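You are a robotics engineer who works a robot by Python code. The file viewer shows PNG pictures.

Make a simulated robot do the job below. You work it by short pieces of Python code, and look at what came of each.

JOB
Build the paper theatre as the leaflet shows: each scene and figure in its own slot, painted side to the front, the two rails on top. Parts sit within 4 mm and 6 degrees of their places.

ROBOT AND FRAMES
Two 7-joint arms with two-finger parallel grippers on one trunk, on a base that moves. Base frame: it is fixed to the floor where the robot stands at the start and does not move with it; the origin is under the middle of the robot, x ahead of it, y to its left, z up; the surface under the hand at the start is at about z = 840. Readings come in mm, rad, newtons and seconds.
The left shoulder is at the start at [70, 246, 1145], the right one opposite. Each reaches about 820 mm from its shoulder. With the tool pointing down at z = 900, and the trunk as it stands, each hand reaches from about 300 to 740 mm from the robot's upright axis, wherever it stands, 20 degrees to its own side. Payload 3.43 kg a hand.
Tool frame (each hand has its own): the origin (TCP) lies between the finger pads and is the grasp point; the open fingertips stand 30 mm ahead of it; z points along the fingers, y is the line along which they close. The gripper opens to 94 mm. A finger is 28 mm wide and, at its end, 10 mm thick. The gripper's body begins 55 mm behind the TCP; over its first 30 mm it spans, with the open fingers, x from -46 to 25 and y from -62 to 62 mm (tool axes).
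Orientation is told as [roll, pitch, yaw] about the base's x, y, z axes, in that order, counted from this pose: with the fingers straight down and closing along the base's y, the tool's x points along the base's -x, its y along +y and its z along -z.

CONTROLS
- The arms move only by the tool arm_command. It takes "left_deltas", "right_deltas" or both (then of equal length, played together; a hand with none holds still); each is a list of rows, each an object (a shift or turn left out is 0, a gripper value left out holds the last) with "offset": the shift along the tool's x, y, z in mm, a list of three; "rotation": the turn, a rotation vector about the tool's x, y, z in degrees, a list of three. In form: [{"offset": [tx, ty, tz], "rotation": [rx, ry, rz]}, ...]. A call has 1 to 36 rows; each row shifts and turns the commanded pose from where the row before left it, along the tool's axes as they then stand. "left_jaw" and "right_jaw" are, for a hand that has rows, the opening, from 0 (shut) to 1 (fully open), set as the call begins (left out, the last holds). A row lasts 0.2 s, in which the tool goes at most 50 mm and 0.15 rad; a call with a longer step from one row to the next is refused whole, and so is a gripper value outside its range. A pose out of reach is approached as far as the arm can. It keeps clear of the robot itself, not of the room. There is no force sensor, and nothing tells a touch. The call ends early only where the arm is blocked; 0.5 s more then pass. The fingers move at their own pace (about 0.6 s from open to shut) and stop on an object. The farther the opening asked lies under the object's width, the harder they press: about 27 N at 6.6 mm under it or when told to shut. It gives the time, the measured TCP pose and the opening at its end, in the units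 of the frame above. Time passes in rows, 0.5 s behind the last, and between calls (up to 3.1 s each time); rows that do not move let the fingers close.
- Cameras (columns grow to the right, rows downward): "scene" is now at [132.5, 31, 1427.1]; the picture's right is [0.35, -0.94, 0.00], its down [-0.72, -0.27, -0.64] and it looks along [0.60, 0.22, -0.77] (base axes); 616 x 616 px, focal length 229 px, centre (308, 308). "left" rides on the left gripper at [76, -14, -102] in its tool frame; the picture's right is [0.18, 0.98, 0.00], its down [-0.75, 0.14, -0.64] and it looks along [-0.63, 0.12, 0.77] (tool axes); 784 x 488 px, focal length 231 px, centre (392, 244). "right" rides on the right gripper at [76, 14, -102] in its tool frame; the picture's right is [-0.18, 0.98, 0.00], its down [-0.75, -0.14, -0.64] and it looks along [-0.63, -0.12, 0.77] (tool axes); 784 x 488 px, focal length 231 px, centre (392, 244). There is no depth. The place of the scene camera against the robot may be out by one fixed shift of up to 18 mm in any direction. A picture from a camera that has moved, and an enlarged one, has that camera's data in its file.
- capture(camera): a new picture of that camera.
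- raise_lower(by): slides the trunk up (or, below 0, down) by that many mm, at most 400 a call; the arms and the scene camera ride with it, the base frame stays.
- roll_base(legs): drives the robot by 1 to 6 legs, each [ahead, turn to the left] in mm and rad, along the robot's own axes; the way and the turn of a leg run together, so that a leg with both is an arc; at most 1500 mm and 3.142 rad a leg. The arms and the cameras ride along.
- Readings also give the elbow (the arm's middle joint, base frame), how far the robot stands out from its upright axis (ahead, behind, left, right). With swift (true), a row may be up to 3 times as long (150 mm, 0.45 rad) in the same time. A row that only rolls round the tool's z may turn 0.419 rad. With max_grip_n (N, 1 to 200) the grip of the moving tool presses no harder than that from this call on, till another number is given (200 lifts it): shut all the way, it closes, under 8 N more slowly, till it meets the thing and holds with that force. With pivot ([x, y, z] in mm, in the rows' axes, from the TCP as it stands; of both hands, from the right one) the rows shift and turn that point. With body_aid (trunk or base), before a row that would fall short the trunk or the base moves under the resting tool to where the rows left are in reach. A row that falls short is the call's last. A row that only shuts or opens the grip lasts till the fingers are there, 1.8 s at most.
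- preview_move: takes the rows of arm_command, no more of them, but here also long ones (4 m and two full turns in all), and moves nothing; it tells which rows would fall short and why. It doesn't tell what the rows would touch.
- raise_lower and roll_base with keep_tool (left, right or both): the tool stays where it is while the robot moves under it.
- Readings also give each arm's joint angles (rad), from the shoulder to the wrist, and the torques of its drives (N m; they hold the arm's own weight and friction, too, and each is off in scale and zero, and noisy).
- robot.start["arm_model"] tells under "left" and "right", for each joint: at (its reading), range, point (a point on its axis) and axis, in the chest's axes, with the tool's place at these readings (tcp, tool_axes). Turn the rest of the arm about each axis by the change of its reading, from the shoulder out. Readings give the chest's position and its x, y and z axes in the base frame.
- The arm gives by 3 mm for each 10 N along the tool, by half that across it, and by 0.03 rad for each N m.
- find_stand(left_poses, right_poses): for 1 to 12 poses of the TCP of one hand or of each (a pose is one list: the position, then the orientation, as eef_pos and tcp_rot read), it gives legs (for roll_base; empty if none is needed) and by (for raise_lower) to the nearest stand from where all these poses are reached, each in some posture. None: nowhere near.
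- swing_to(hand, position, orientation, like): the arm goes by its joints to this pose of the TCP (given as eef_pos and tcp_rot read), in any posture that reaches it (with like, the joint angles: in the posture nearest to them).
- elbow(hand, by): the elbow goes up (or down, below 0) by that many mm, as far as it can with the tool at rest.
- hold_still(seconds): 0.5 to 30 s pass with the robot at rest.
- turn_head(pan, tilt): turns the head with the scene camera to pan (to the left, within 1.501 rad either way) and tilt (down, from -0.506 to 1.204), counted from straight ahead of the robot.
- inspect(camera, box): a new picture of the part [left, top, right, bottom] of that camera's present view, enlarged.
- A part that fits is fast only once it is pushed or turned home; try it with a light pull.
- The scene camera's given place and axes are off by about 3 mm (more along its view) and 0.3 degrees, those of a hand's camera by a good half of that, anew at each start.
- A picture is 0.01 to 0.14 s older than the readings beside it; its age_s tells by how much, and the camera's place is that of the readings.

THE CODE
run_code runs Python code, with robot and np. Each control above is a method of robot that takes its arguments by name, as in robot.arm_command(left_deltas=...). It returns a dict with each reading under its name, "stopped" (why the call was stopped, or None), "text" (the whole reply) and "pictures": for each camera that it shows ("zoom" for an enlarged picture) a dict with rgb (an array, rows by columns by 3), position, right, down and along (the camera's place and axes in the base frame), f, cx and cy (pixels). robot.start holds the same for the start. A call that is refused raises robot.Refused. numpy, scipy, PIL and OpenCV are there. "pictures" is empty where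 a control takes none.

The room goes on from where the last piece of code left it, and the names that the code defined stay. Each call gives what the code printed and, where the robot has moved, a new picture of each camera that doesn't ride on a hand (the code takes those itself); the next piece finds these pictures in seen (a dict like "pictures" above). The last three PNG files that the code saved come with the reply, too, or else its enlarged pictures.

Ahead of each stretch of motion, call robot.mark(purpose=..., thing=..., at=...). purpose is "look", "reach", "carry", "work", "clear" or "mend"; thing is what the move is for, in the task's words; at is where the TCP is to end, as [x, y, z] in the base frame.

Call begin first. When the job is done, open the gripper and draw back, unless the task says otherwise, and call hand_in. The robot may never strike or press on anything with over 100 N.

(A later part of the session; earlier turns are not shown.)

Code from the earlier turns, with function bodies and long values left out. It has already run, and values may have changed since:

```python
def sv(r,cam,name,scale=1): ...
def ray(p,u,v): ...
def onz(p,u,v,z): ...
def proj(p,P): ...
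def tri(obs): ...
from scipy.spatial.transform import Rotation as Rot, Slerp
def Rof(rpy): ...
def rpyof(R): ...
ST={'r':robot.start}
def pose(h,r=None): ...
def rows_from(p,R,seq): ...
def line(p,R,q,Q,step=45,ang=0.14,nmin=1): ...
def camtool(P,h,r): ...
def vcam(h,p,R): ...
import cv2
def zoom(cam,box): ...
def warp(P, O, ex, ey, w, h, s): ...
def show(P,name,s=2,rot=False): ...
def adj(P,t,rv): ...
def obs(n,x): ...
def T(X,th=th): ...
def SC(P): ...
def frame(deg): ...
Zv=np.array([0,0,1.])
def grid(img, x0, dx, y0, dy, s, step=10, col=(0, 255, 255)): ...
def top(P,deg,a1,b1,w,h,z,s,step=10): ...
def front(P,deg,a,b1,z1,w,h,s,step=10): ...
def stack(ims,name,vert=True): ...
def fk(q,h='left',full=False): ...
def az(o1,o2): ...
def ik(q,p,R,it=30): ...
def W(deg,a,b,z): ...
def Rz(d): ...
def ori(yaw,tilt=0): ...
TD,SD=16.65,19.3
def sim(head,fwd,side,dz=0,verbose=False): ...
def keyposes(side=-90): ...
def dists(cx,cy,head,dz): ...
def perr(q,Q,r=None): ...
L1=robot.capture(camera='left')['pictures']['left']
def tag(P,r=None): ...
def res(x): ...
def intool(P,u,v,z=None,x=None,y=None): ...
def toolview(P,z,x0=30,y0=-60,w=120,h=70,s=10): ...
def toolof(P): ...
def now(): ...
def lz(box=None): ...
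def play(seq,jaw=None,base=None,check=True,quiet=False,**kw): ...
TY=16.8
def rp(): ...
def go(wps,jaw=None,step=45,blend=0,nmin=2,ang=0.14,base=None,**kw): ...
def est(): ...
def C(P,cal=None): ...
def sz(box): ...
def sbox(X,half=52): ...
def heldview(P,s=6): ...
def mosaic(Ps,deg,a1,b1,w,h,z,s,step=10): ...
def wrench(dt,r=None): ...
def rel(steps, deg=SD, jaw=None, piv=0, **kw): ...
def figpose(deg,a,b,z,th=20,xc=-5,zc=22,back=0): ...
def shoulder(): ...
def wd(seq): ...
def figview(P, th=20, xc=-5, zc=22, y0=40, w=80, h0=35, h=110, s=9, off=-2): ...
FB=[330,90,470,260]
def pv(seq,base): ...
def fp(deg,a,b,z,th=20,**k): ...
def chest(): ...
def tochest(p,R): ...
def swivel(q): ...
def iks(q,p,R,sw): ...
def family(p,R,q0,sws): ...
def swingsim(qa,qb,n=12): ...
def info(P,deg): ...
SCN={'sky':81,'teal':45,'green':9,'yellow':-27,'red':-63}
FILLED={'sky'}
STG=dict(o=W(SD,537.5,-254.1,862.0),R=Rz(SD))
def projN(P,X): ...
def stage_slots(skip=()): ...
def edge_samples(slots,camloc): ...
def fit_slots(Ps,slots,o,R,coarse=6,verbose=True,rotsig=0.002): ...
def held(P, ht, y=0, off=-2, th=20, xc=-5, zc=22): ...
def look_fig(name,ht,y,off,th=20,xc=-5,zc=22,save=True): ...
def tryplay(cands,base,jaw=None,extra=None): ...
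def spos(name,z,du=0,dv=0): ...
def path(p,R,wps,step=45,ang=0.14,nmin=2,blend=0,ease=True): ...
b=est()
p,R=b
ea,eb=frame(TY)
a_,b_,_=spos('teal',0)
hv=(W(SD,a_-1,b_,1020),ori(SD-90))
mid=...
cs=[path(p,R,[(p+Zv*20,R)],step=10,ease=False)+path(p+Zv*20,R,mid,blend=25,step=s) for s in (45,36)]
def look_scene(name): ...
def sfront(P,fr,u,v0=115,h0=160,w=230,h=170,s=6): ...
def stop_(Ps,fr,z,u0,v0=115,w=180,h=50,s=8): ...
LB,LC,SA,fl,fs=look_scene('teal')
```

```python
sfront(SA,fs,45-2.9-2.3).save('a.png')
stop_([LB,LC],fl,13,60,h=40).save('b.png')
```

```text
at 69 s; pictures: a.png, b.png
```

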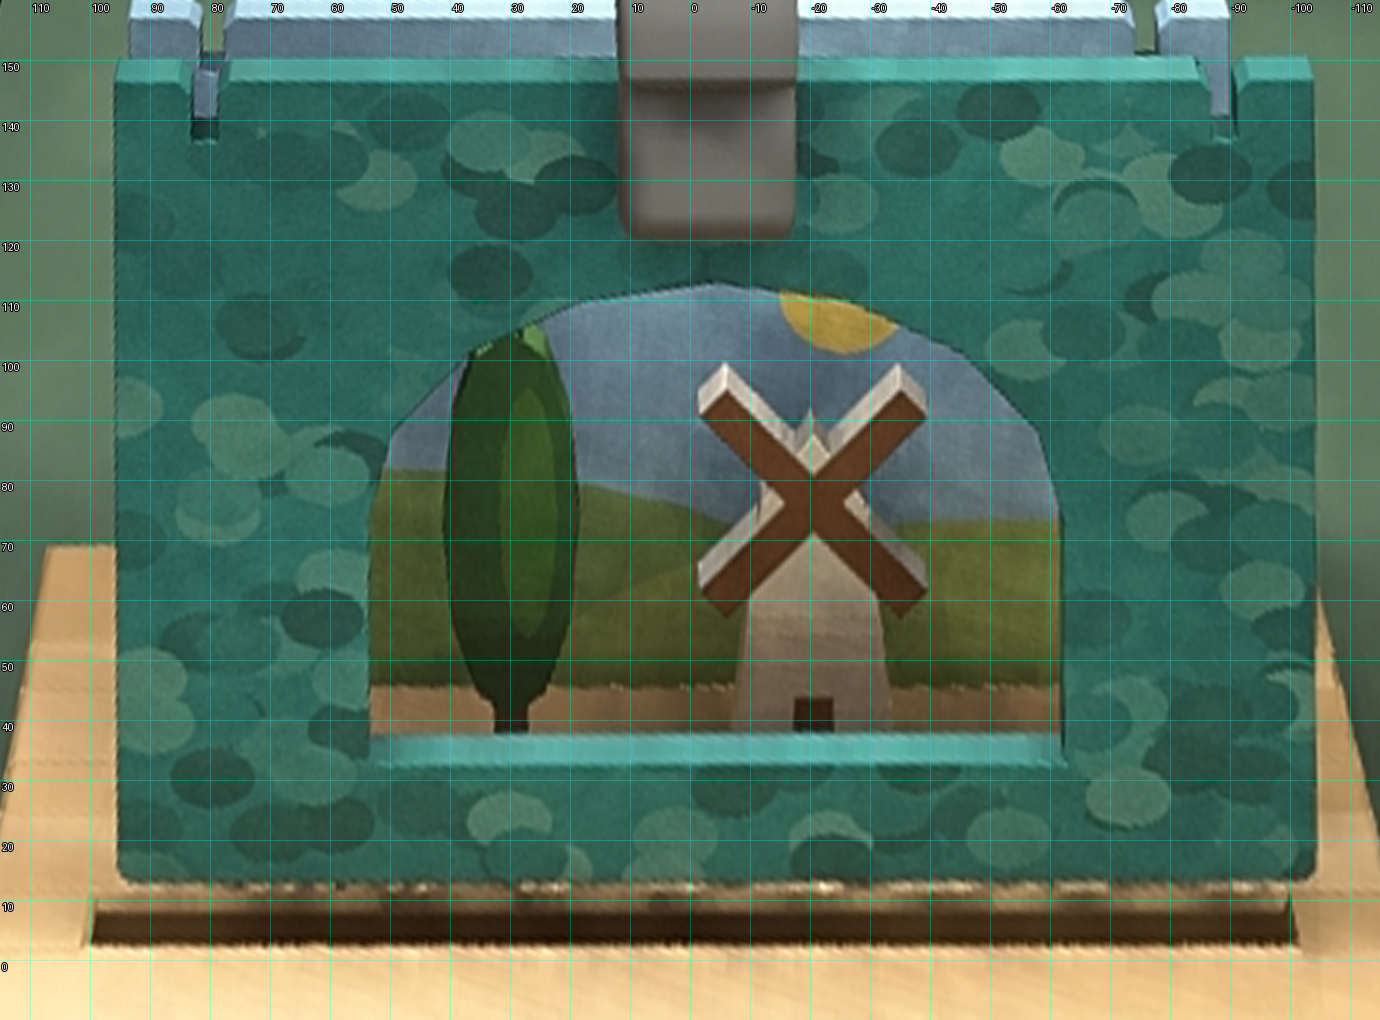

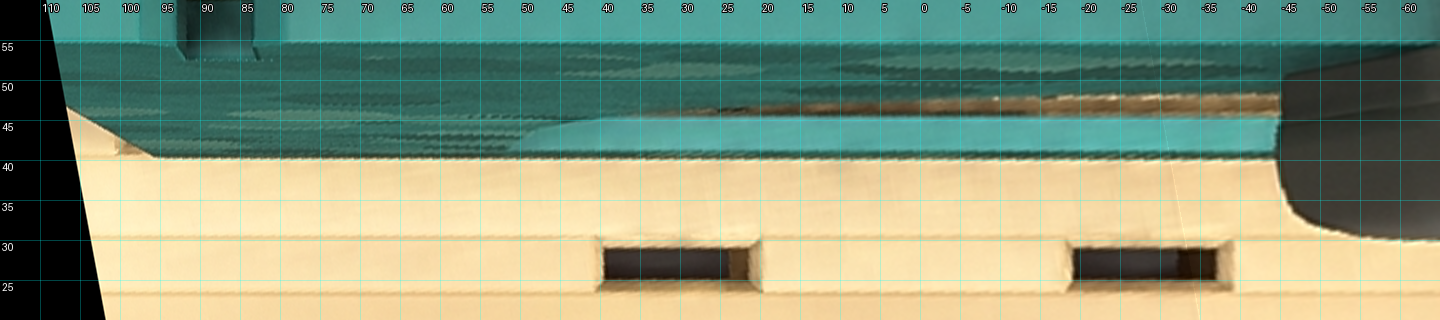

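```python
r=rel([(2.2,3.8,-5,0.2,0,0.12),(0.3,0.3,-5)],piv=146)
LB,LC,SA,fl,fs=look_scene('teal')
def scene_views(name,z,du=0):
    u=SCN[name]
    sfront(SA,fs,u+du-2,h0=z+140,h=150).save('a.png');stop_([LB,LC],fl,z,u+15,h=40).save('b.png')
p,R=LB['tool'];d=fl[1].T@(p+R@[0,0,145.9]-fl[0])-[45,0,0];print(d)
scene_views('teal',d[2],d[0])
```

```text
rows 2 stop None err(a,b,z) [1.37 1.89 0.04] [ 0.17 -0.14 -0.04] (at reply [0.73 2.7  0.28] ) gap 2.8 
   q [ 2.66 -0.19 -0.16  1.79  0.59 -1.06 -0.93] tq [16.44  0.56 -2.83 -5.02 -0.2  -0.02  0.11] elbow [349.8, -31.7, 1381.8] t 69.7
fit n [(188, 52), (176, 48)] med 0.038 o [ 537.01 -252.75  861.24] rpy [ 0.14 -0.14 19.32]
TCP vs slot [ -0.27   1.85 149.3 ] tool bottom pt [0.02 2.09 3.3 ] turn [ 0.09 -0.11 -0.05]
fit n [(278, 88)] med 0.072 o [ 533.9  -253.77  860.86] rpy [-0.   -0.   19.37]
[0.02 2.09 3.4 ]
at 70 s; pictures: scene, a.png, b.png
```

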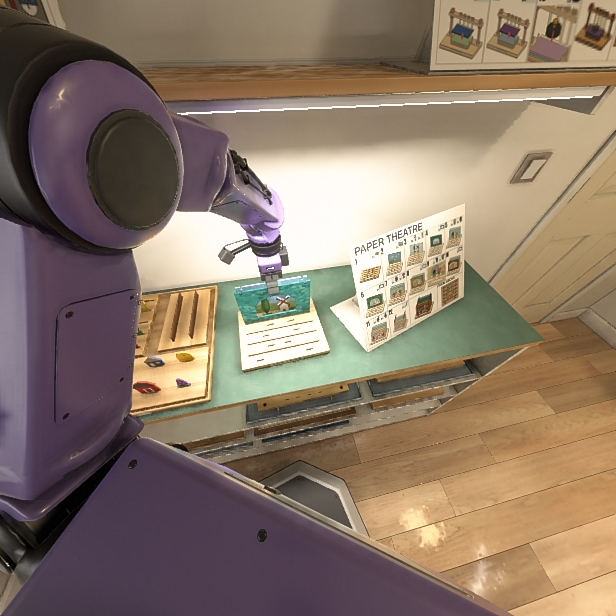

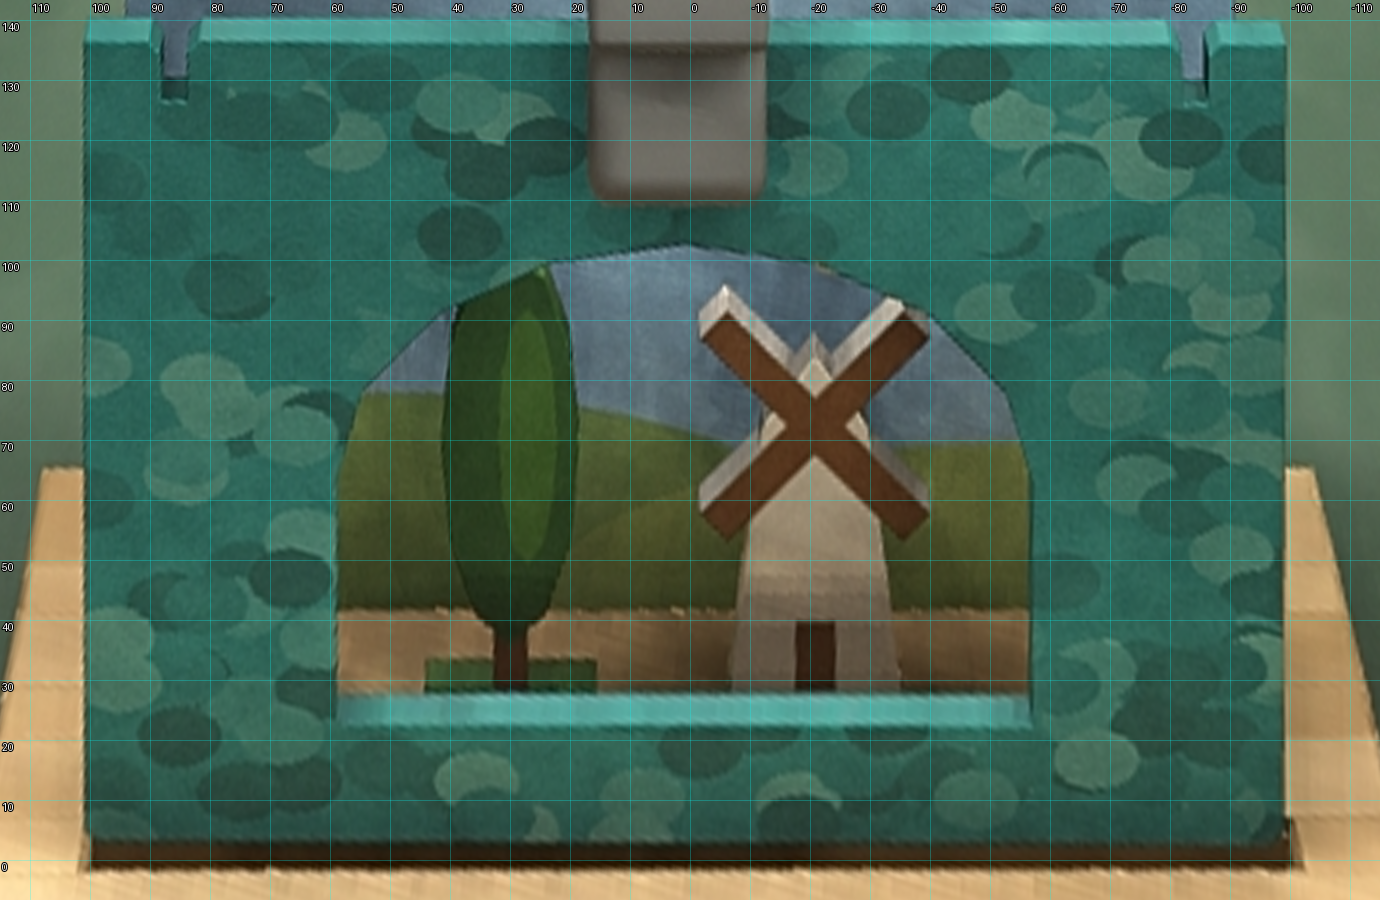

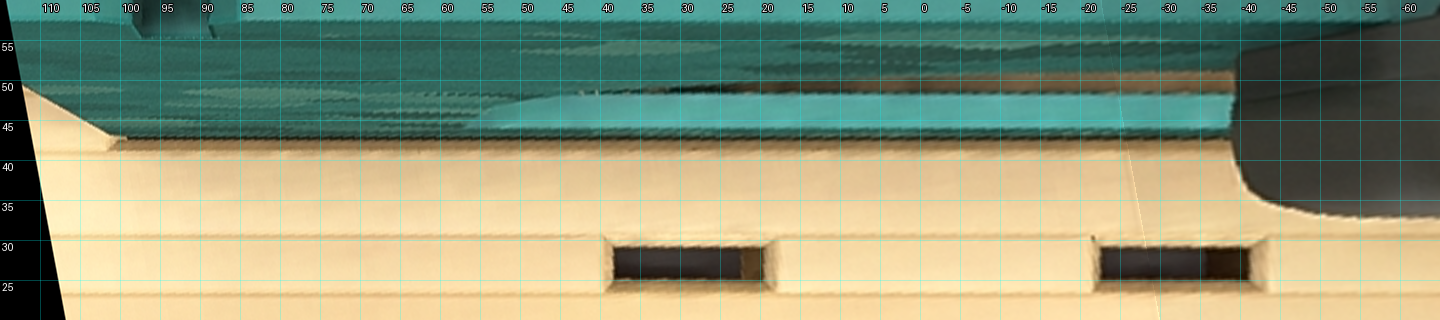

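```python
r=rel([(0,-1.1,-0.5),(0,0,-1),(0,0,-3),(0,0,-3.5)])
LB,LC,SA,fl,fs=look_scene('teal')
sfront(SA,fs,43,h0=140,h=150,s=5).save('a.png')
```

```text
rows 4 stop None err(a,b,z) [ 0.6  -1.88 -0.36] [0.12 0.02 0.03] (at reply [ 0.24 -0.26 -0.38] ) gap 2.8 
   q [ 2.63 -0.19 -0.16  1.79  0.58 -1.04 -0.93] tq [16.44  0.51 -2.65 -4.85 -0.15  0.15  0.04] elbow [356.3, -35.4, 1380.1] t 70.9
fit n [(184, 48), (176, 48)] med 0.04 o [ 536.67 -253.63  861.42] rpy [ 0.04 -0.12 19.3 ]
TCP vs slot [  0.25  -0.09 140.91] tool bottom pt [ 0.46  0.84 -5.09] turn [ 0.36 -0.08 -0.05]
fit n [(278, 88)] med 0.075 o [ 533.79 -253.88  860.82] rpy [-0.   -0.   19.37]
at 71 s; pictures: scene, a.png
```

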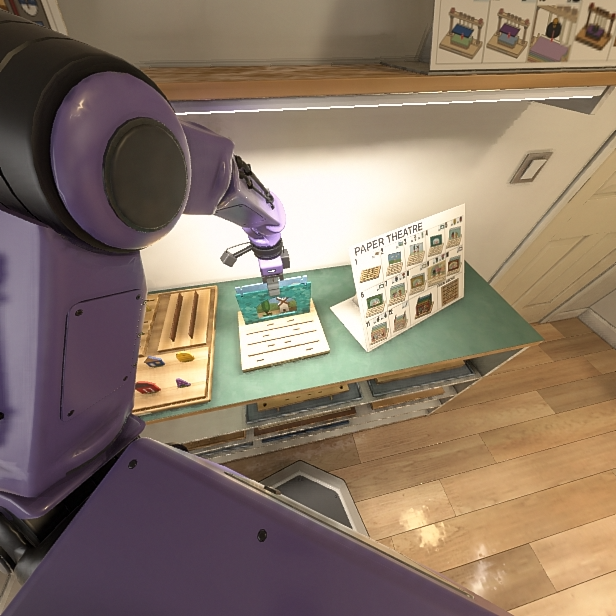

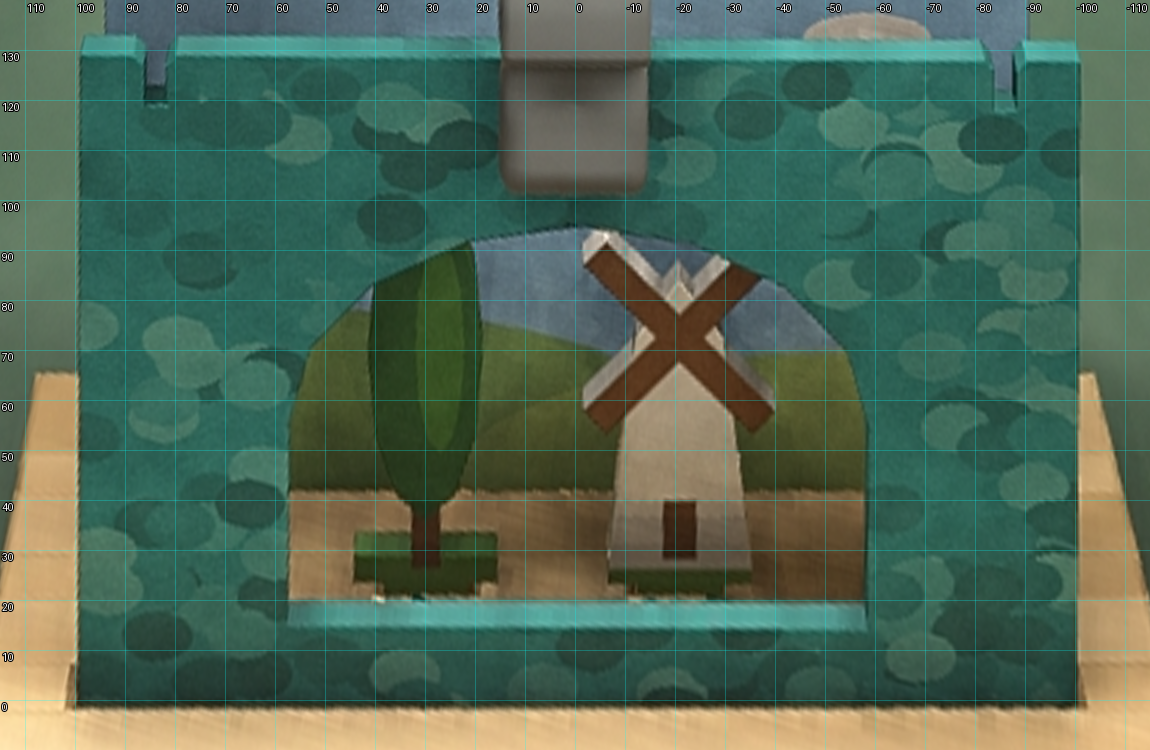

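```python
r=rel([(-0.2,0,-4.5,-0.25,0,0),(0,0,-4.3)],piv=141)
LB,LC,SA,fl,fs=look_scene('teal')
sfront(SA,fs,43,h0=140,h=150,s=5).save('a.png')
print('leg',onz(C(L1),255/2,556/2,0),onz(C(L1),55/2,540/2,0))
```

```text
rows 2 stop None err(a,b,z) [ 1.66 -0.55 -0.64] [-0.17  0.19  0.04] (at reply [-0.16 -0.06  0.59] ) gap 2.8 
   q [ 2.62 -0.18 -0.16  1.79  0.58 -1.02 -0.94] tq [15.63  0.43 -2.56 -4.8  -0.19  0.23  0.09] elbow [358.3, -32.9, 1375.7] t 71.7
fit n [(179, 46), (177, 48)] med 0.044 o [ 537.38 -253.65  860.38] rpy [-0.   -0.01 19.29]
TCP vs slot [  0.57   0.67 132.58] tool bottom pt [  0.52   0.56 -13.42] turn [-0.04  0.02 -0.03]
fit n [(278, 88)] med 0.077 o [ 533.83 -253.9   860.88] rpy [-0.   -0.   19.37]
leg [ -627.72 -1502.65     0.  ] [-1242.62 -1720.04     0.  ]
at 72 s; pictures: scene, a.png
```

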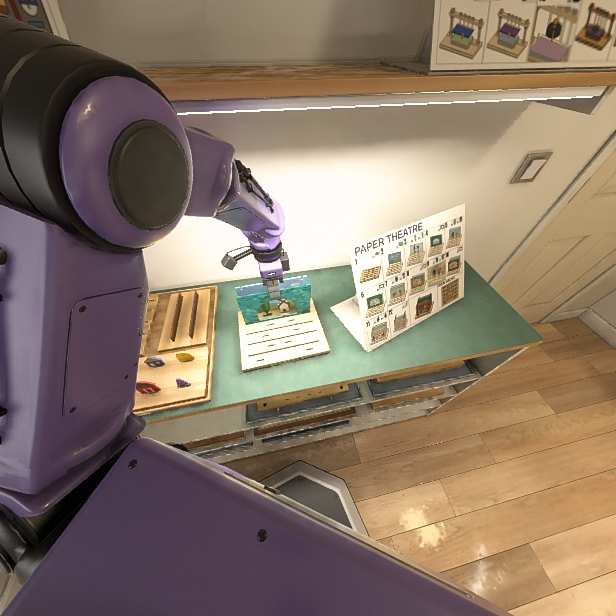

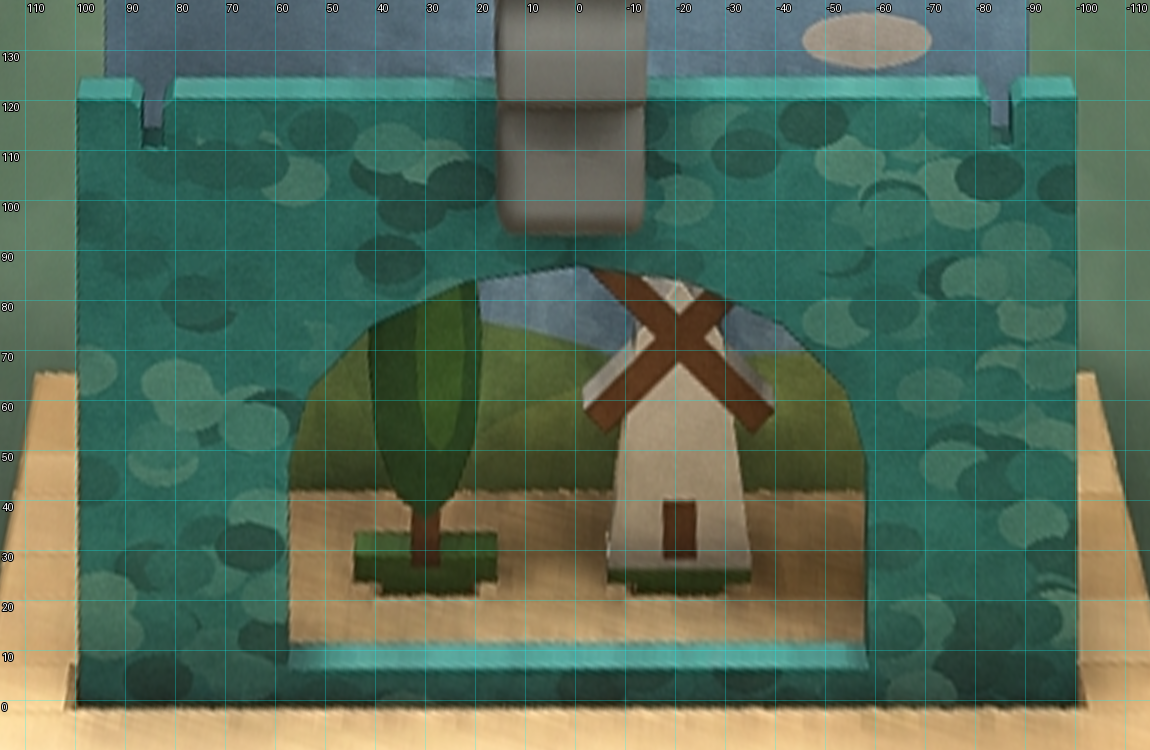

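```python
p,R=est()
robot.mark(purpose='clear',thing='teal scene',at=list(map(float,p+Zv*45)))
r=rel([(0,0,0)],jaw=24);FILLED.add('teal')
r=go([(p+Zv*45,R)])
robot.mark(purpose='reach',thing='haystack figure',at=list(map(float,fp(TY,501,26,880.5)[0])))
r=robot.roll_base(legs=[[-160,0]]);ST['r']=r
print(r['text']);print(T(shoulder(),np.radians(TY)))
SA=sz(sbox(W(SD,540,-254,880),56));show(SA,'a.png',1.3)
o2,R2=fit_slots([SA],stage_slots(),STG['o'],STG['R'],coarse=9,rotsig=0.0005)
```

```text
rows 1 stop None err(a,b,z) [ 0.81 -0.57 -0.85] [-0.02 -0.    0.02] (at reply [-1.   -0.04  0.32] ) gap 24.2 
   q [ 2.62 -0.18 -0.16  1.79  0.58 -1.02 -0.94] tq [16.79  0.52 -2.57 -4.89 -0.04  0.02  0.08] elbow [358.3, -32.9, 1375.7] t 72.3
rows 3 stop None err(a,b,z) [0.74 0.18 0.29] [-0.04 -0.08 -0.01] (at reply [-0.35  1.64 -0.78] ) gap 24.2 
   q [ 2.71 -0.17 -0.16  1.77  0.58 -1.14 -0.88] tq [16.29  0.91 -2.51 -5.25  0.01 -0.03  0.14] elbow [336.5, -26.7, 1391.1] t 73.5
clock: 75.6
left_eef_pos: [482.2, -4.3, 1038.5]
left_tcp_rot: [0.001, 0.001, -1.234]
left_finger_gap: 24.2
left_joint angles: [2.705, -0.173, -0.161, 1.766, 0.579, -1.147, -0.881]
left_joint torques: [15.72, 0.66, -2.52, -5.25, -0.08, -0.1, 0.12]
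left_elbow: [184.3, 16.6, 1390.7]
right_eef_pos: [251.0, -759.4, 1069.3]
right_tcp_rot: [0.002, -0.9, -0.369]
right_finger_gap: 94.2
right_joint angles: [1.215, 1.943, 1.969, 2.033, 1.237, 0.812, -3.012]
right_joint torques: [5.07, 5.12, 8.44, -1.42, -0.14, -0.38, -0.18]
right_elbow: [-216.7, -628.0, 1185.9]
trunk travel left (down, up): [-725.0, 115.0]
robot x, y, heading: [-75.9, -118.7, -0.269]
stands out: [560.0, 272.0, 340.0, 595.0]
chest position: [-74.2, -120.3, 1145.1]
chest axes: [[0.9642, -0.2652, -0.0011], [0.2652, 0.9642, 0.0002], [0.001, -0.0005, 1.0]]
head pan, tilt: [0.36, 0.881]
[  84.48   77.44 1145.07]
fit n [(277, 88)] med 0.111 o [ 534.09 -253.74  861.18] rpy [-0.04 -0.1  19.36]
at 76 s; pictures: scene, a.png
```

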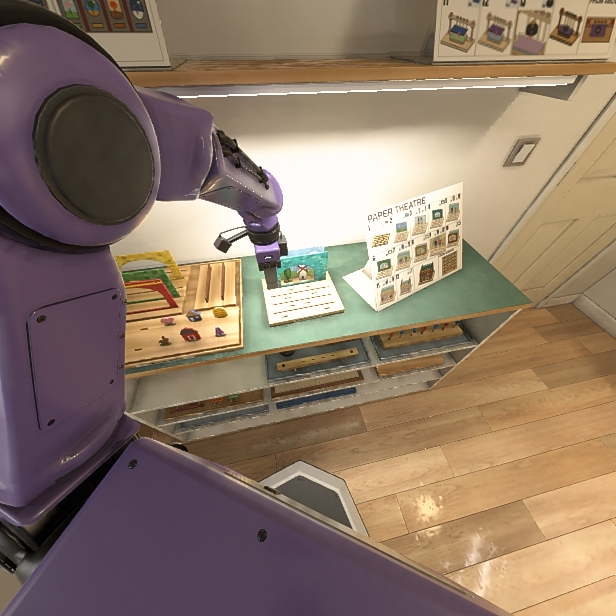

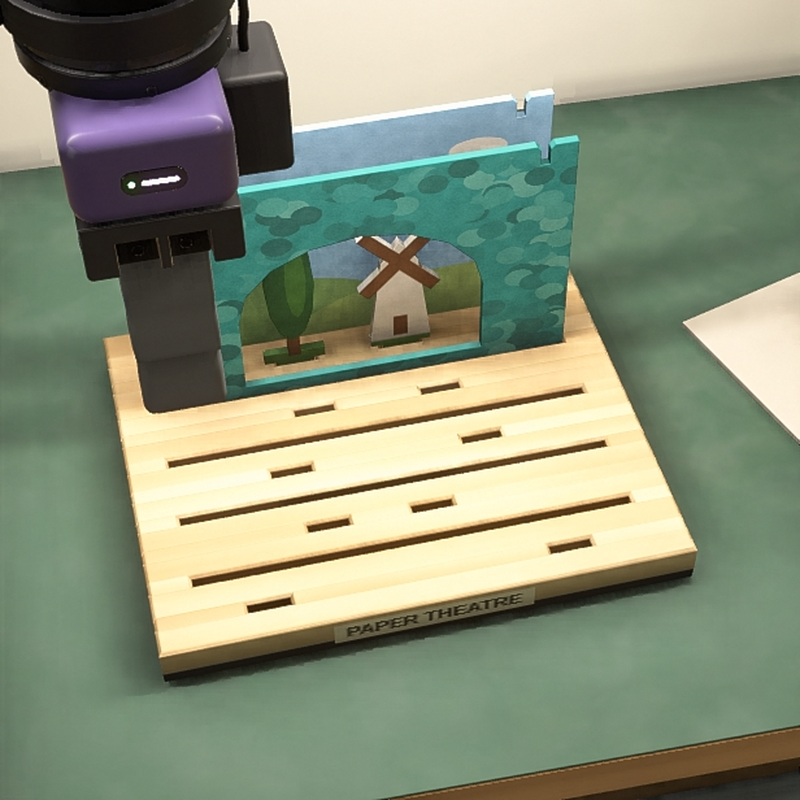

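```python
RACK={'sheep':(431,326),'poplar':(431,251),'rabbit':(431,176),'barn':(431,101),'purple':(431,26),'orange':(501,326),'mill':(501,251),'pig':(501,176),'house':(501,101),'hay':(501,26)}
RZ=860.5
def rackviews(name,zc0=945):
    a,b=RACK[name]
    LB=lz([250,30,550,260])
    front(C(LB),TY,a-2,b+100,zc0,200,zc0-850,7.5).save('a.png');info(LB,TY)
    return LB
hv=fp(TY,501,26,880.5,back=35)
b=est();r=tryplay([path(*b,[fp(TY,480,10,975,16),hv],blend=20,step=s) for s in (45,30)],b,jaw=54,extra=[fp(TY,501,26,880.5)])
LB=rackviews('hay');LW=lz([200,0,600,250]);mosaic([LW],TY,540,200,260,140,RZ,5).save('b.png')
```

```text
rows 15 stop None err(a,b,z) [-1.68  1.31  0.57] [-0.13 -0.16  0.01] (at reply [-1.78  0.47  0.45] ) gap 54.0 
   q [ 2.66 -0.02 -0.44  2.23  0.9  -0.22 -0.53] tq [13.77 -1.7  -2.03 -3.53 -0.1   0.47  0.09] elbow [214.7, 62.6, 1385.3] t 79.1
tcp [475.1   27.27 932.92] cam [ 367.49   12.74 1002.22] rpy [ -0.14 -20.16  16.86] [ -0.11 -20.11  16.84]
at 79 s; pictures: scene, a.png, b.png
```

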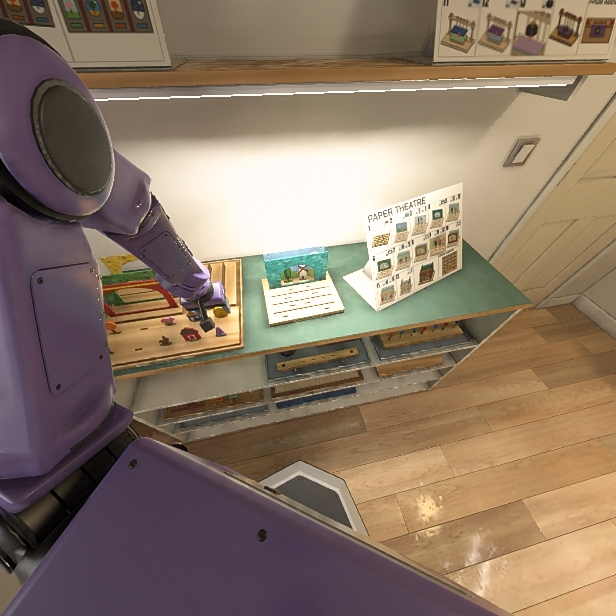

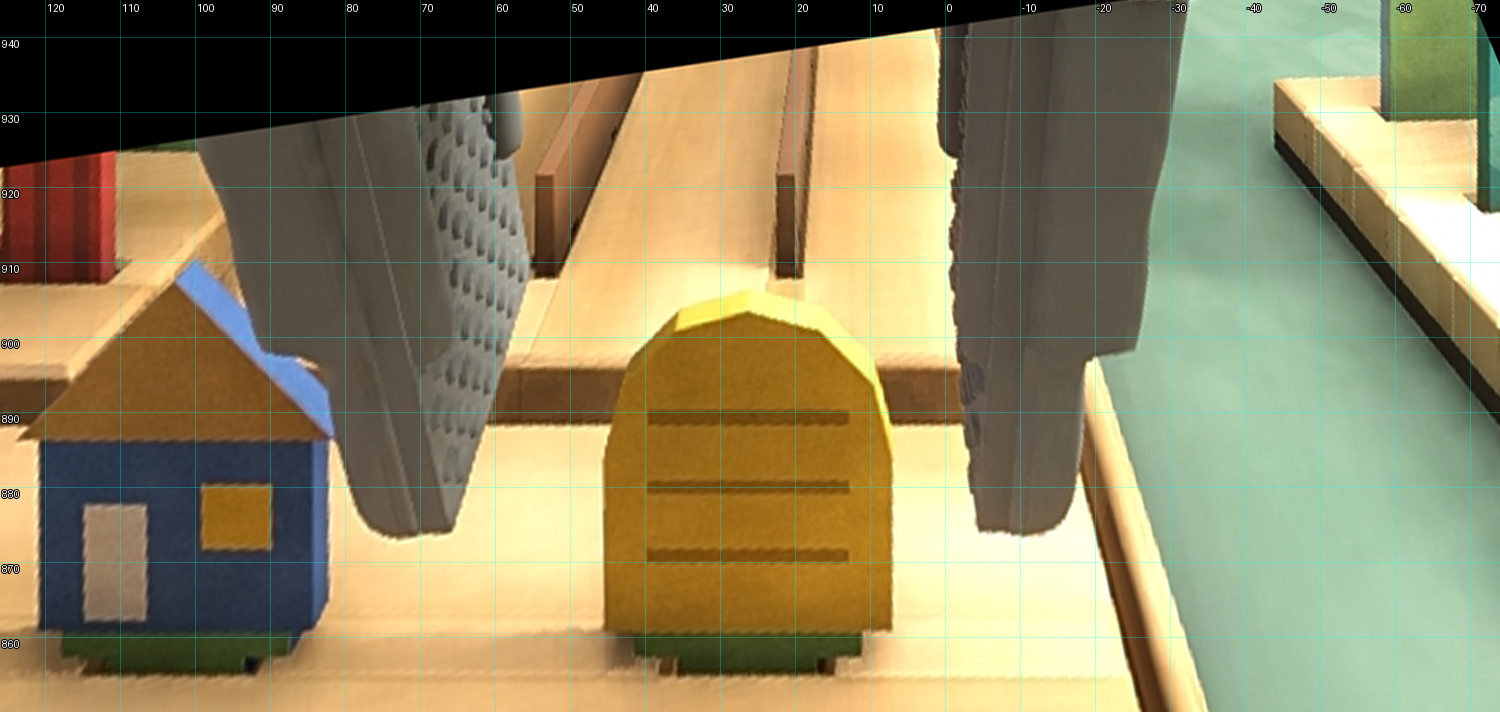

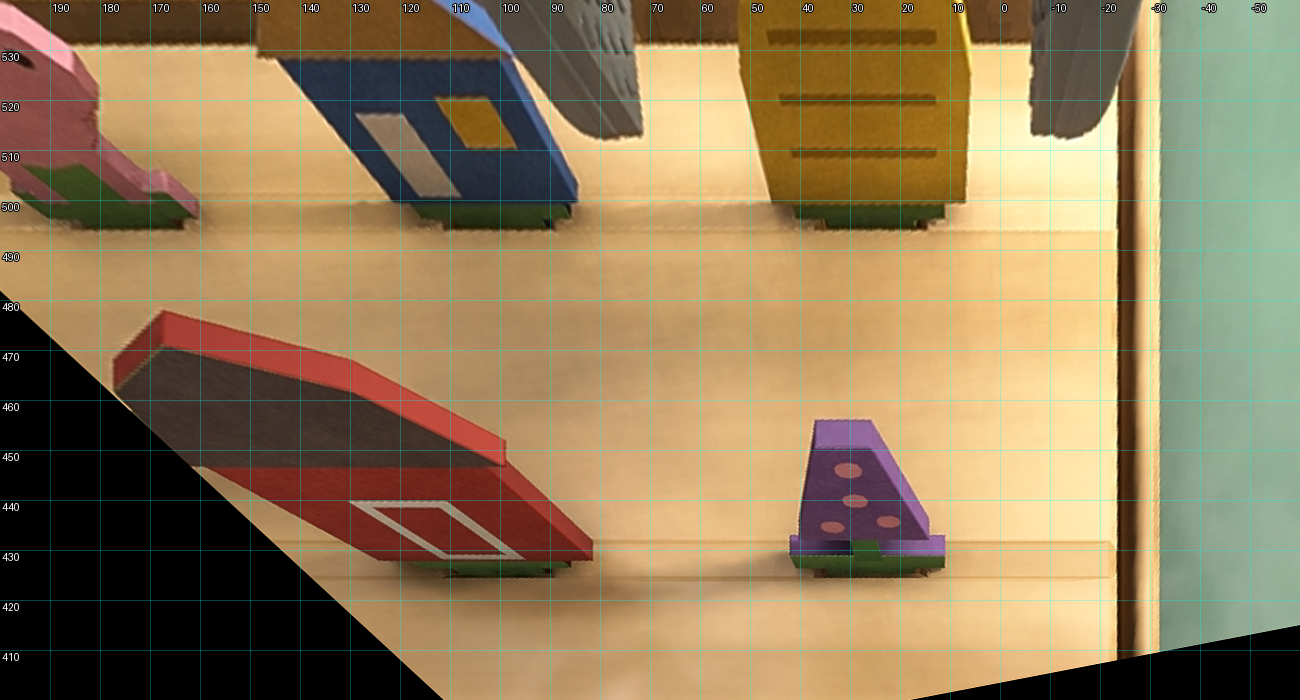

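```python
r=go([fp(TY,498.9,26.1,879.7)],jaw=46,step=14,base=LB['tool'])
F0=lz(FB);LB=rackviews('hay')
figview(F0,y0=35,w=70,h0=30,h=70).save('b.png')
```

```text
rows 4 stop None err(a,b,z) [ 0.38 -0.63  0.39] [-0.05 -0.11  0.05] (at reply [-0.7  -0.98 -0.36] ) gap 46.0 
   q [ 2.56  0.09 -0.39  2.16  0.87 -0.11 -0.59] tq [13.7  -2.21 -1.38 -3.58 -0.12  0.48  0.06] elbow [242.6, 89.1, 1368.3] t 80.2
tcp [487.07  25.47 899.05] cam [379.54  10.77 968.42] rpy [ -0.05 -20.11  16.86] [ -0.11 -19.94  16.79]
at 80 s; pictures: scene, a.png, b.png
```

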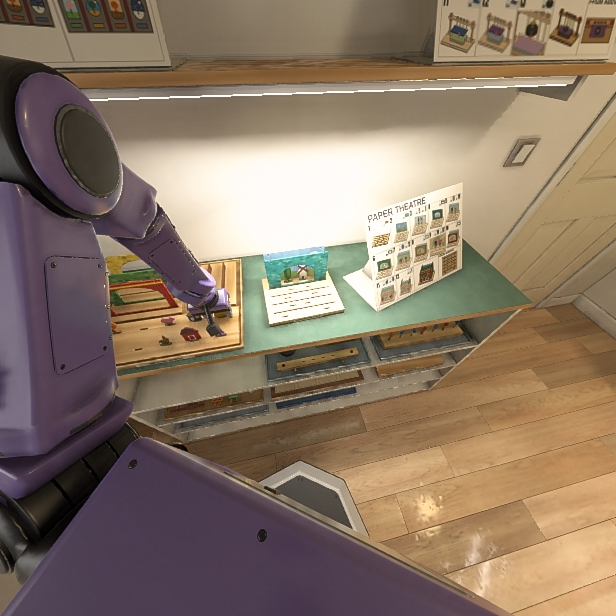

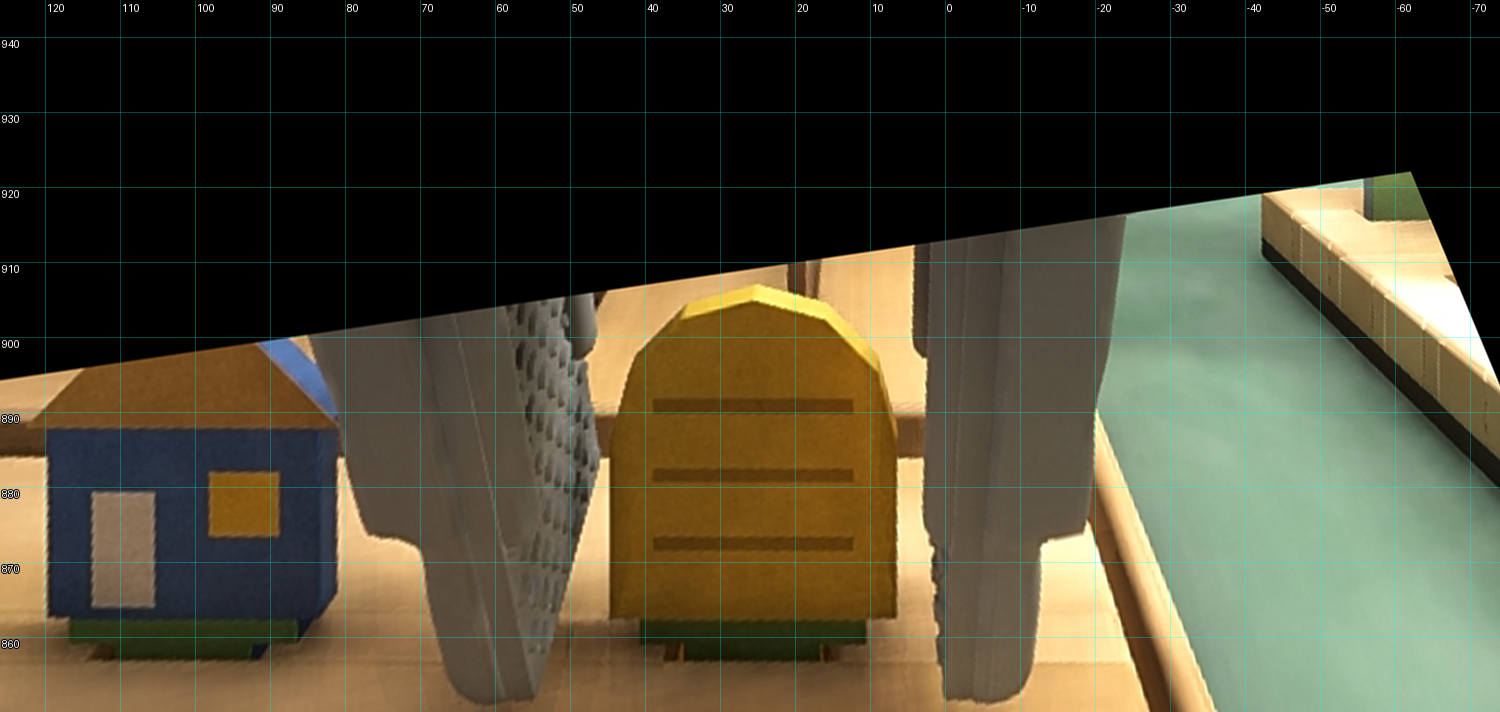

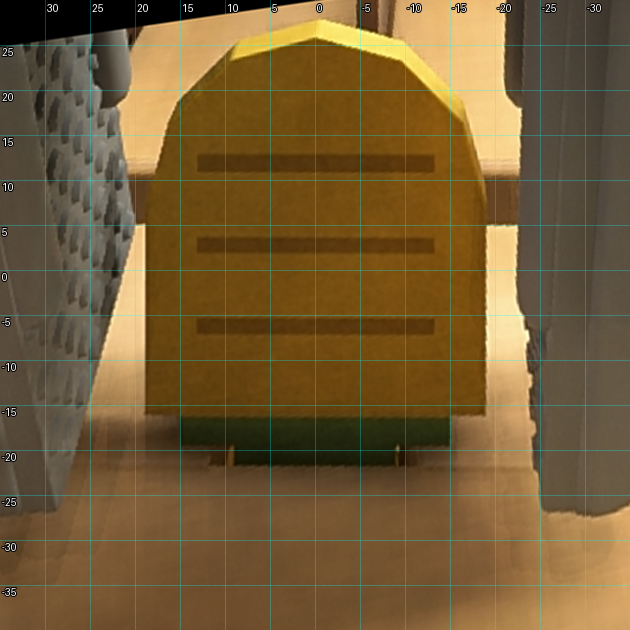

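```python
def carry_fig(name,ht,mid,xc=-5,zc=22,th=20,dv=0,lift=20,clear=8):
    b=est();p,R=b;zs=861.6-ht
    robot.mark(purpose='carry',thing=LABEL[name],at=list(map(float,fp(SD,*spos(name,zs-14,dv=dv),th,xc=xc,zc=zc)[0])))
    end=[fp(SD,*spos(name,zs+clear+14,du=-14,dv=dv),th,xc=xc,zc=zc),fp(SD,*spos(name,zs+clear,du=-1,dv=dv),th,xc=xc,zc=zc)]
    cs=[path(p,R,[(p+Zv*lift,R)],step=10,ease=False)+path(p+Zv*lift,R,mid+end,blend=14,step=s) for s in (45,34,26,20)]
    return tryplay(cs,b,extra=[fp(SD,*spos(name,z,dv=dv),th,xc=xc,zc=zc) for z in (zs,zs-14)])
LABEL={'hay':'haystack figure','barn':'barn figure','house':'house figure','orange':'orange tree figure','sheep':'sheep figure','pig':'pig figure','purple':'purple tree figure','rabbit':'rabbit figure'}
STG['o']=W(SD,537.0,-254,861.5)
r=rel([(0,0,0)],deg=TY,jaw=0)
F1=lz(FB)
r=carry_fig('hay',-33.8,[fp(TY,500,10,925),fp(SD,535,-200,932)])
d,e,F=look_fig('hay',-33.8,0,-1.85,save=False)
stack([figview(P,y0=35,w=70,h0=30,h=85,off=-1.85) for P in (F1,F)],'a.png',vert=False)
```

```text
rows 1 stop None err(a,b,z) [0.59 1.26 1.27] [ 0.11  0.3  -0.07] (at reply [-0.47 -0.62 -0.17] ) gap 36.9 
   q [ 2.56  0.08 -0.4   2.16  0.87 -0.13 -0.58] tq [13.92 -2.61 -2.01 -3.63  0.11  0.31  0.15] elbow [239.3, 85.5, 1368.4] t 80.8
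rows 13 stop None err(a,b,z) [ 0.92  0.44 -1.17] [ 0.08 -0.22  0.06] (at reply [-1.08 -1.67 -1.36] ) gap 36.9 
   q [ 2.17 -0.16  0.02  1.25 -0.07 -0.78  1.15] tq [21.89  1.27 -1.53 -5.32 -0.22  0.12  0.13] elbow [288.8, -11.0, 1281.6] t 85.3
fit n [(206, 55)] med 0.045 o [ 537.32 -253.09  861.35] rpy [ 0.03  0.11 19.3 ]
hay tab offset [-0.05 -0.41  7.2 ] turn [ 0.04 -0.34  0.06]
at 85 s; pictures: scene, a.png
```

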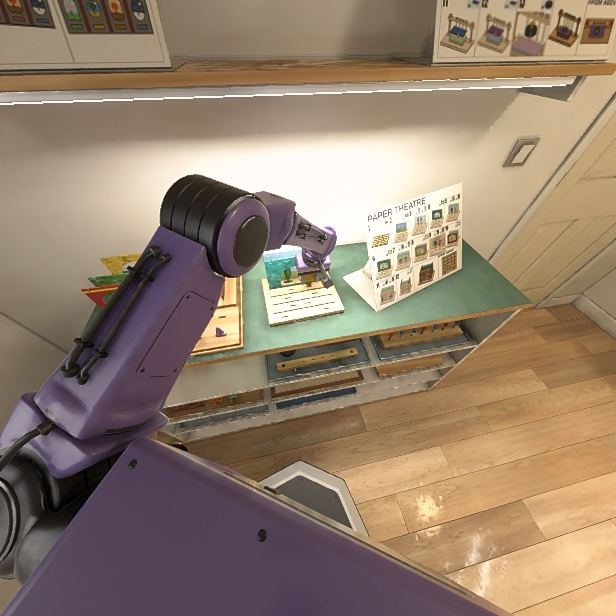

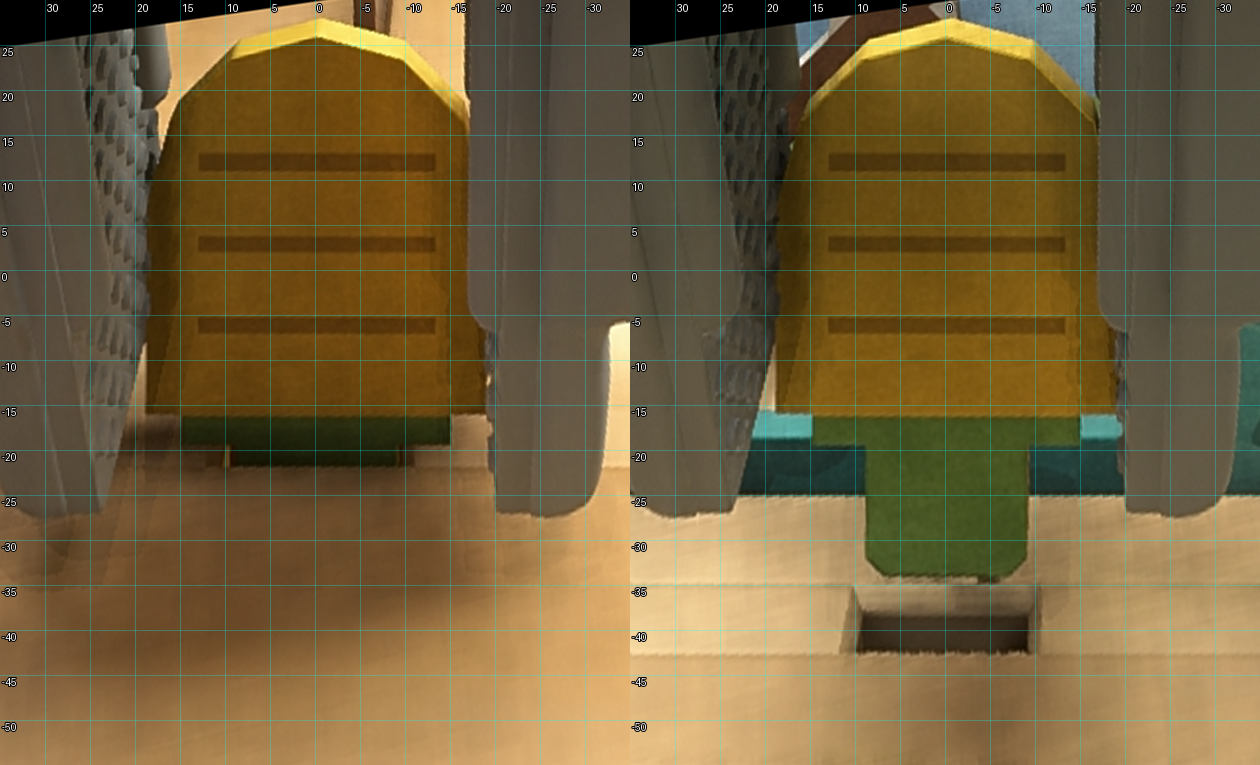

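```python
def raw_fig(P,HB,y0=9,w=18,h0=None,h=12,s=12):
    th=HB.get('th',20);t=np.radians(th);p,R=P['tool'];upv=R@np.array([-np.sin(t),0,-np.cos(t)]);av=R@np.array([-np.cos(t),0,np.sin(t)])
    O=p+R@np.array([HB.get('xc',-5),HB['y']+y0,HB.get('zc',22)])+upv*(HB['ht']+14+h0)+av*HB['off']
    return warp(C(P),O,-R[:,1],-upv,w,h,s).astype('f4')
def slip(Pa,Pb,HB):
    A=raw_fig(Pa,HB,y0=10,w=20,h0=17,h=15);B=raw_fig(Pb,HB,y0=14,w=28,h0=21,h=23)
    m=cv2.matchTemplate(B,A,cv2.TM_CCOEFF_NORMED);j,i=np.unravel_index(m.argmax(),m.shape)
    return np.array([-(i-48)/12,-(j-48)/12]),round(float(m.max()),2)
def insert_fig(name,HB,d,Fref,e=None):
    piv=19-HB['ht'];Fs=[]
    if d[2]>4.2 or np.abs(d[:2]).max()>1.6:
        rot=(0,0,0) if e is None else tuple(-np.where(np.abs(e)>0.3,e,0))
        dz=2.8-d[2]
        rel([(-d[0]*.8,-d[1]*.8,dz*.5,*rot),(-d[0]*.1,-d[1]*.1,dz*.5)],piv=piv,check=False)
        d,e,F=look_fig(name,save=False,**HB)
        if np.abs(d[:2]).max()>2.2: print('STOP: far off');return d,[F]
    dz=-4-d[2]
    rel([(-d[0]*.95,-d[1]*.95,-0.5),(0,0,(dz+.5)*.45),(0,0,(dz+.5)*.55)],check=False)
    d,e,F=look_fig(name,save=False,**HB);Fs.append(F);sl=slip(Fref,F,HB);print('slip',sl)
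    if d[2]>-3.0 or np.abs(sl[0]).max()>1.0: print('STOP: not in');return d,Fs
    dz=-13.9-d[2]
    rel([(-d[0]*.7,-d[1]*.7,dz/2),(0,0,dz/2)],check=False)
    d,e,F=look_fig(name,save=False,**HB);Fs.append(F);print('slip',slip(Fref,F,HB))
    return d,Fs
def showfigs(Ps,HB,h0=30,h=75):
    stack([figview(P,HB.get('th',20),HB.get('xc',-5),HB.get('zc',22),y0=38,w=76,h0=h0,h=h,off=HB['off'],s=8) for P in Ps],'a.png',vert=False)
HB=dict(ht=-34.0,y=-0.17,off=-1.85)
d,Fs=insert_fig('hay',HB,d+[0,-0.17,-0.2],F)
showfigs(Fs,HB)
```

```text
rows 2 stop None err(a,b,z) [2.25 0.25 0.99] [-0.01  0.06  0.12] (at reply [0.47 0.77 1.81] ) gap 36.9 
   q [ 2.16 -0.16  0.01  1.25 -0.07 -0.77  1.15] tq [21.86  0.73 -1.6  -5.49 -0.35  0.35  0.09] elbow [292.6, -10.9, 1281.7] t 86.1
fit n [(201, 52)] med 0.046 o [ 537.87 -254.39  861.52] rpy [ 0.04  0.11 19.41]
hay tab offset [0.57 0.41 3.52] turn [ 0.07 -0.28  0.08]
rows 3 stop None err(a,b,z) [ 0.27  1.11 -0.41] [ 0.   -0.01 -0.1 ] (at reply [-1.5   0.41  0.63] ) gap 36.9 
   q [ 2.14 -0.16  0.01  1.25 -0.07 -0.75  1.15] tq [22.03  1.5  -1.69 -5.5  -0.38  0.37  0.07] elbow [290.0, -13.2, 1276.0] t 87.0
fit n [(197, 52)] med 0.05 o [ 537.23 -252.7   862.2 ] rpy [ 0.05  0.09 19.28]
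hay tab offset [ 0.14 -0.23 -4.7 ] turn [ 0.09 -0.23  0.04]
slip (array([0., 0.]), 0.98)
rows 2 stop None err(a,b,z) [ 1.44  0.22 -0.18] [-0.13 -0.11 -0.03] (at reply [-1.1   0.12 -0.88] ) gap 36.9 
   q [ 2.13 -0.17  0.    1.25 -0.08 -0.73  1.15] tq [21.88  1.72 -2.05 -4.55 -0.5  -0.05  0.06] elbow [292.1, -15.5, 1269.6] t 88.1
fit n [(196, 52)] med 0.051 o [ 537.73 -253.56  862.19] rpy [ 0.1  -0.03 19.31]
hay tab offset [  0.14   0.55 -13.56] turn [-0.03 -0.2   0.02]
slip (array([0.  , 0.08]), 0.77)
at 88 s; pictures: scene, a.png
```

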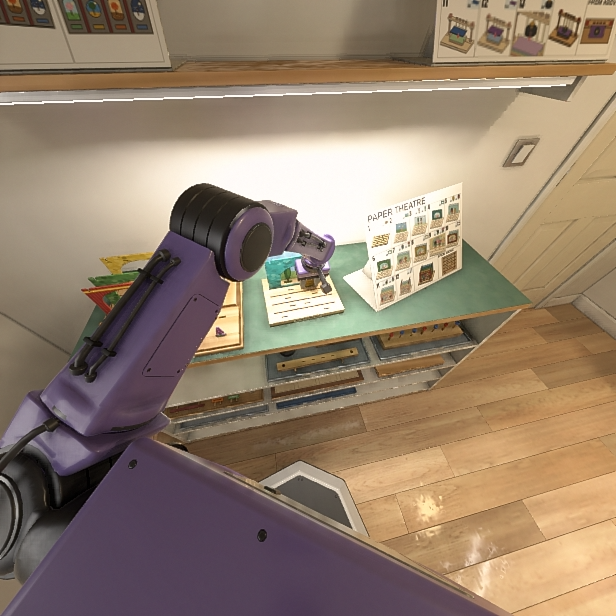

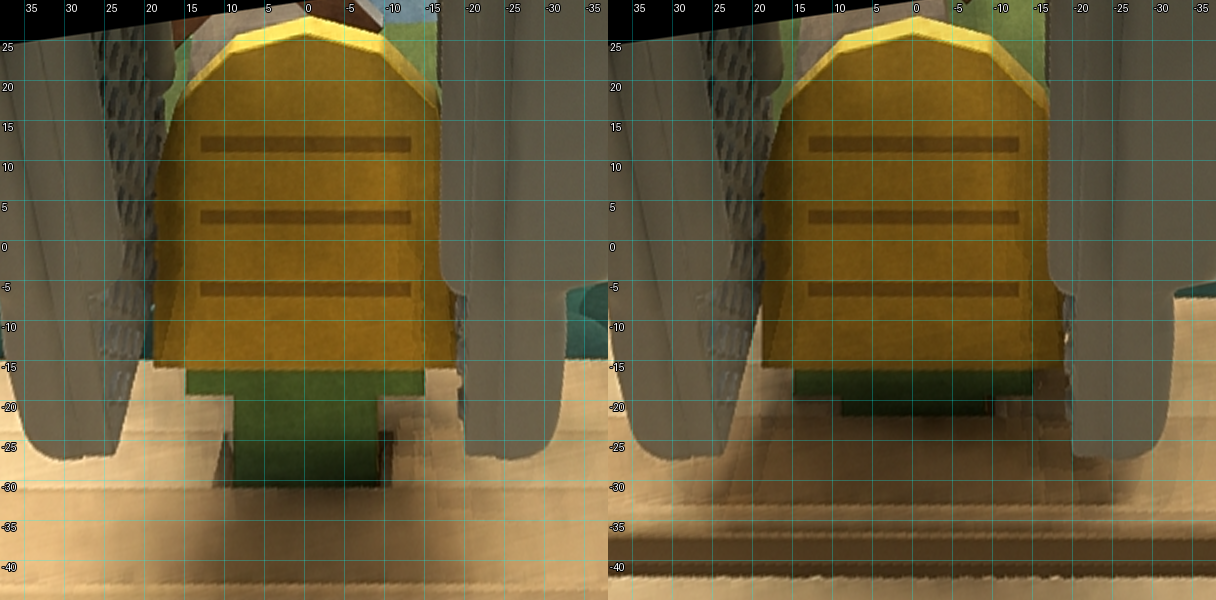

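```python
def leave_and_reach(done,nxt,mid,hv,g,jaw,jaw2=None,up=48):
    p,R=est();ea,eb=frame(SD);out=p-ea*28+Zv*up
    robot.mark(purpose='clear',thing=LABEL[done],at=list(map(float,out)))
    rel([(0,0,0)],jaw=jaw,check=False);FILLED.add(done)
    if jaw2 is not None:
        go([(out,R)],step=35)
        robot.mark(purpose='reach',thing=LABEL[nxt],at=list(map(float,g[0])))
        b=est();return tryplay([path(*b,mid+[hv],blend=20,step=s) for s in (45,34,26)],b,extra=[g],jaw=jaw2)
    robot.mark(purpose='reach',thing=LABEL[nxt],at=list(map(float,g[0])))
    b=est();return tryplay([path(*b,[(out,R)]+mid+[hv],blend=20,step=s) for s in (45,34,26)],b,extra=[g])
RACK={k:(a-1.5,b) for k,(a,b) in RACK.items()}
r=leave_and_reach('hay','barn',[fp(SD,500,-120,955),fp(TY,420,80,958)],fp(TY,429.5,101,895.5,back=35),fp(TY,429.5,101,895.5),64)
LB=rackviews('barn');LW=lz([200,0,600,280]);mosaic([LW],TY,520,230,260,140,860,5).save('b.png')
```

```text
rows 1 stop None err(a,b,z) [1.41 0.24 0.13] [0.01 0.01 0.02] (at reply [-1.18  0.23 -0.65] ) gap 64.3 
   q [ 2.13 -0.17  0.    1.25 -0.08 -0.73  1.15] tq [21.99  0.73 -1.44 -5.28 -0.23  0.1   0.13] elbow [295.0, -13.2, 1271.7] t 88.6
rows 13 stop None err(a,b,z) [1.42 0.47 1.02] [-0.23 -0.19  0.13] (at reply [-1.22 -1.11  0.55] ) gap 64.3 
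   q [ 2.95  0.13 -0.64  2.5   0.6  -0.09 -0.63] tq [ 8.34 -3.81 -0.36 -3.22  0.01  0.45  0.14] elbow [147.0, 128.9, 1421.4] t 91.9
tcp [406.72 101.5  948.37] cam [ 299.1    86.87 1017.62] rpy [ -0.25 -20.2   17.02] [ -0.17 -20.11  17.02]
at 92 s; pictures: scene, a.png, b.png
```

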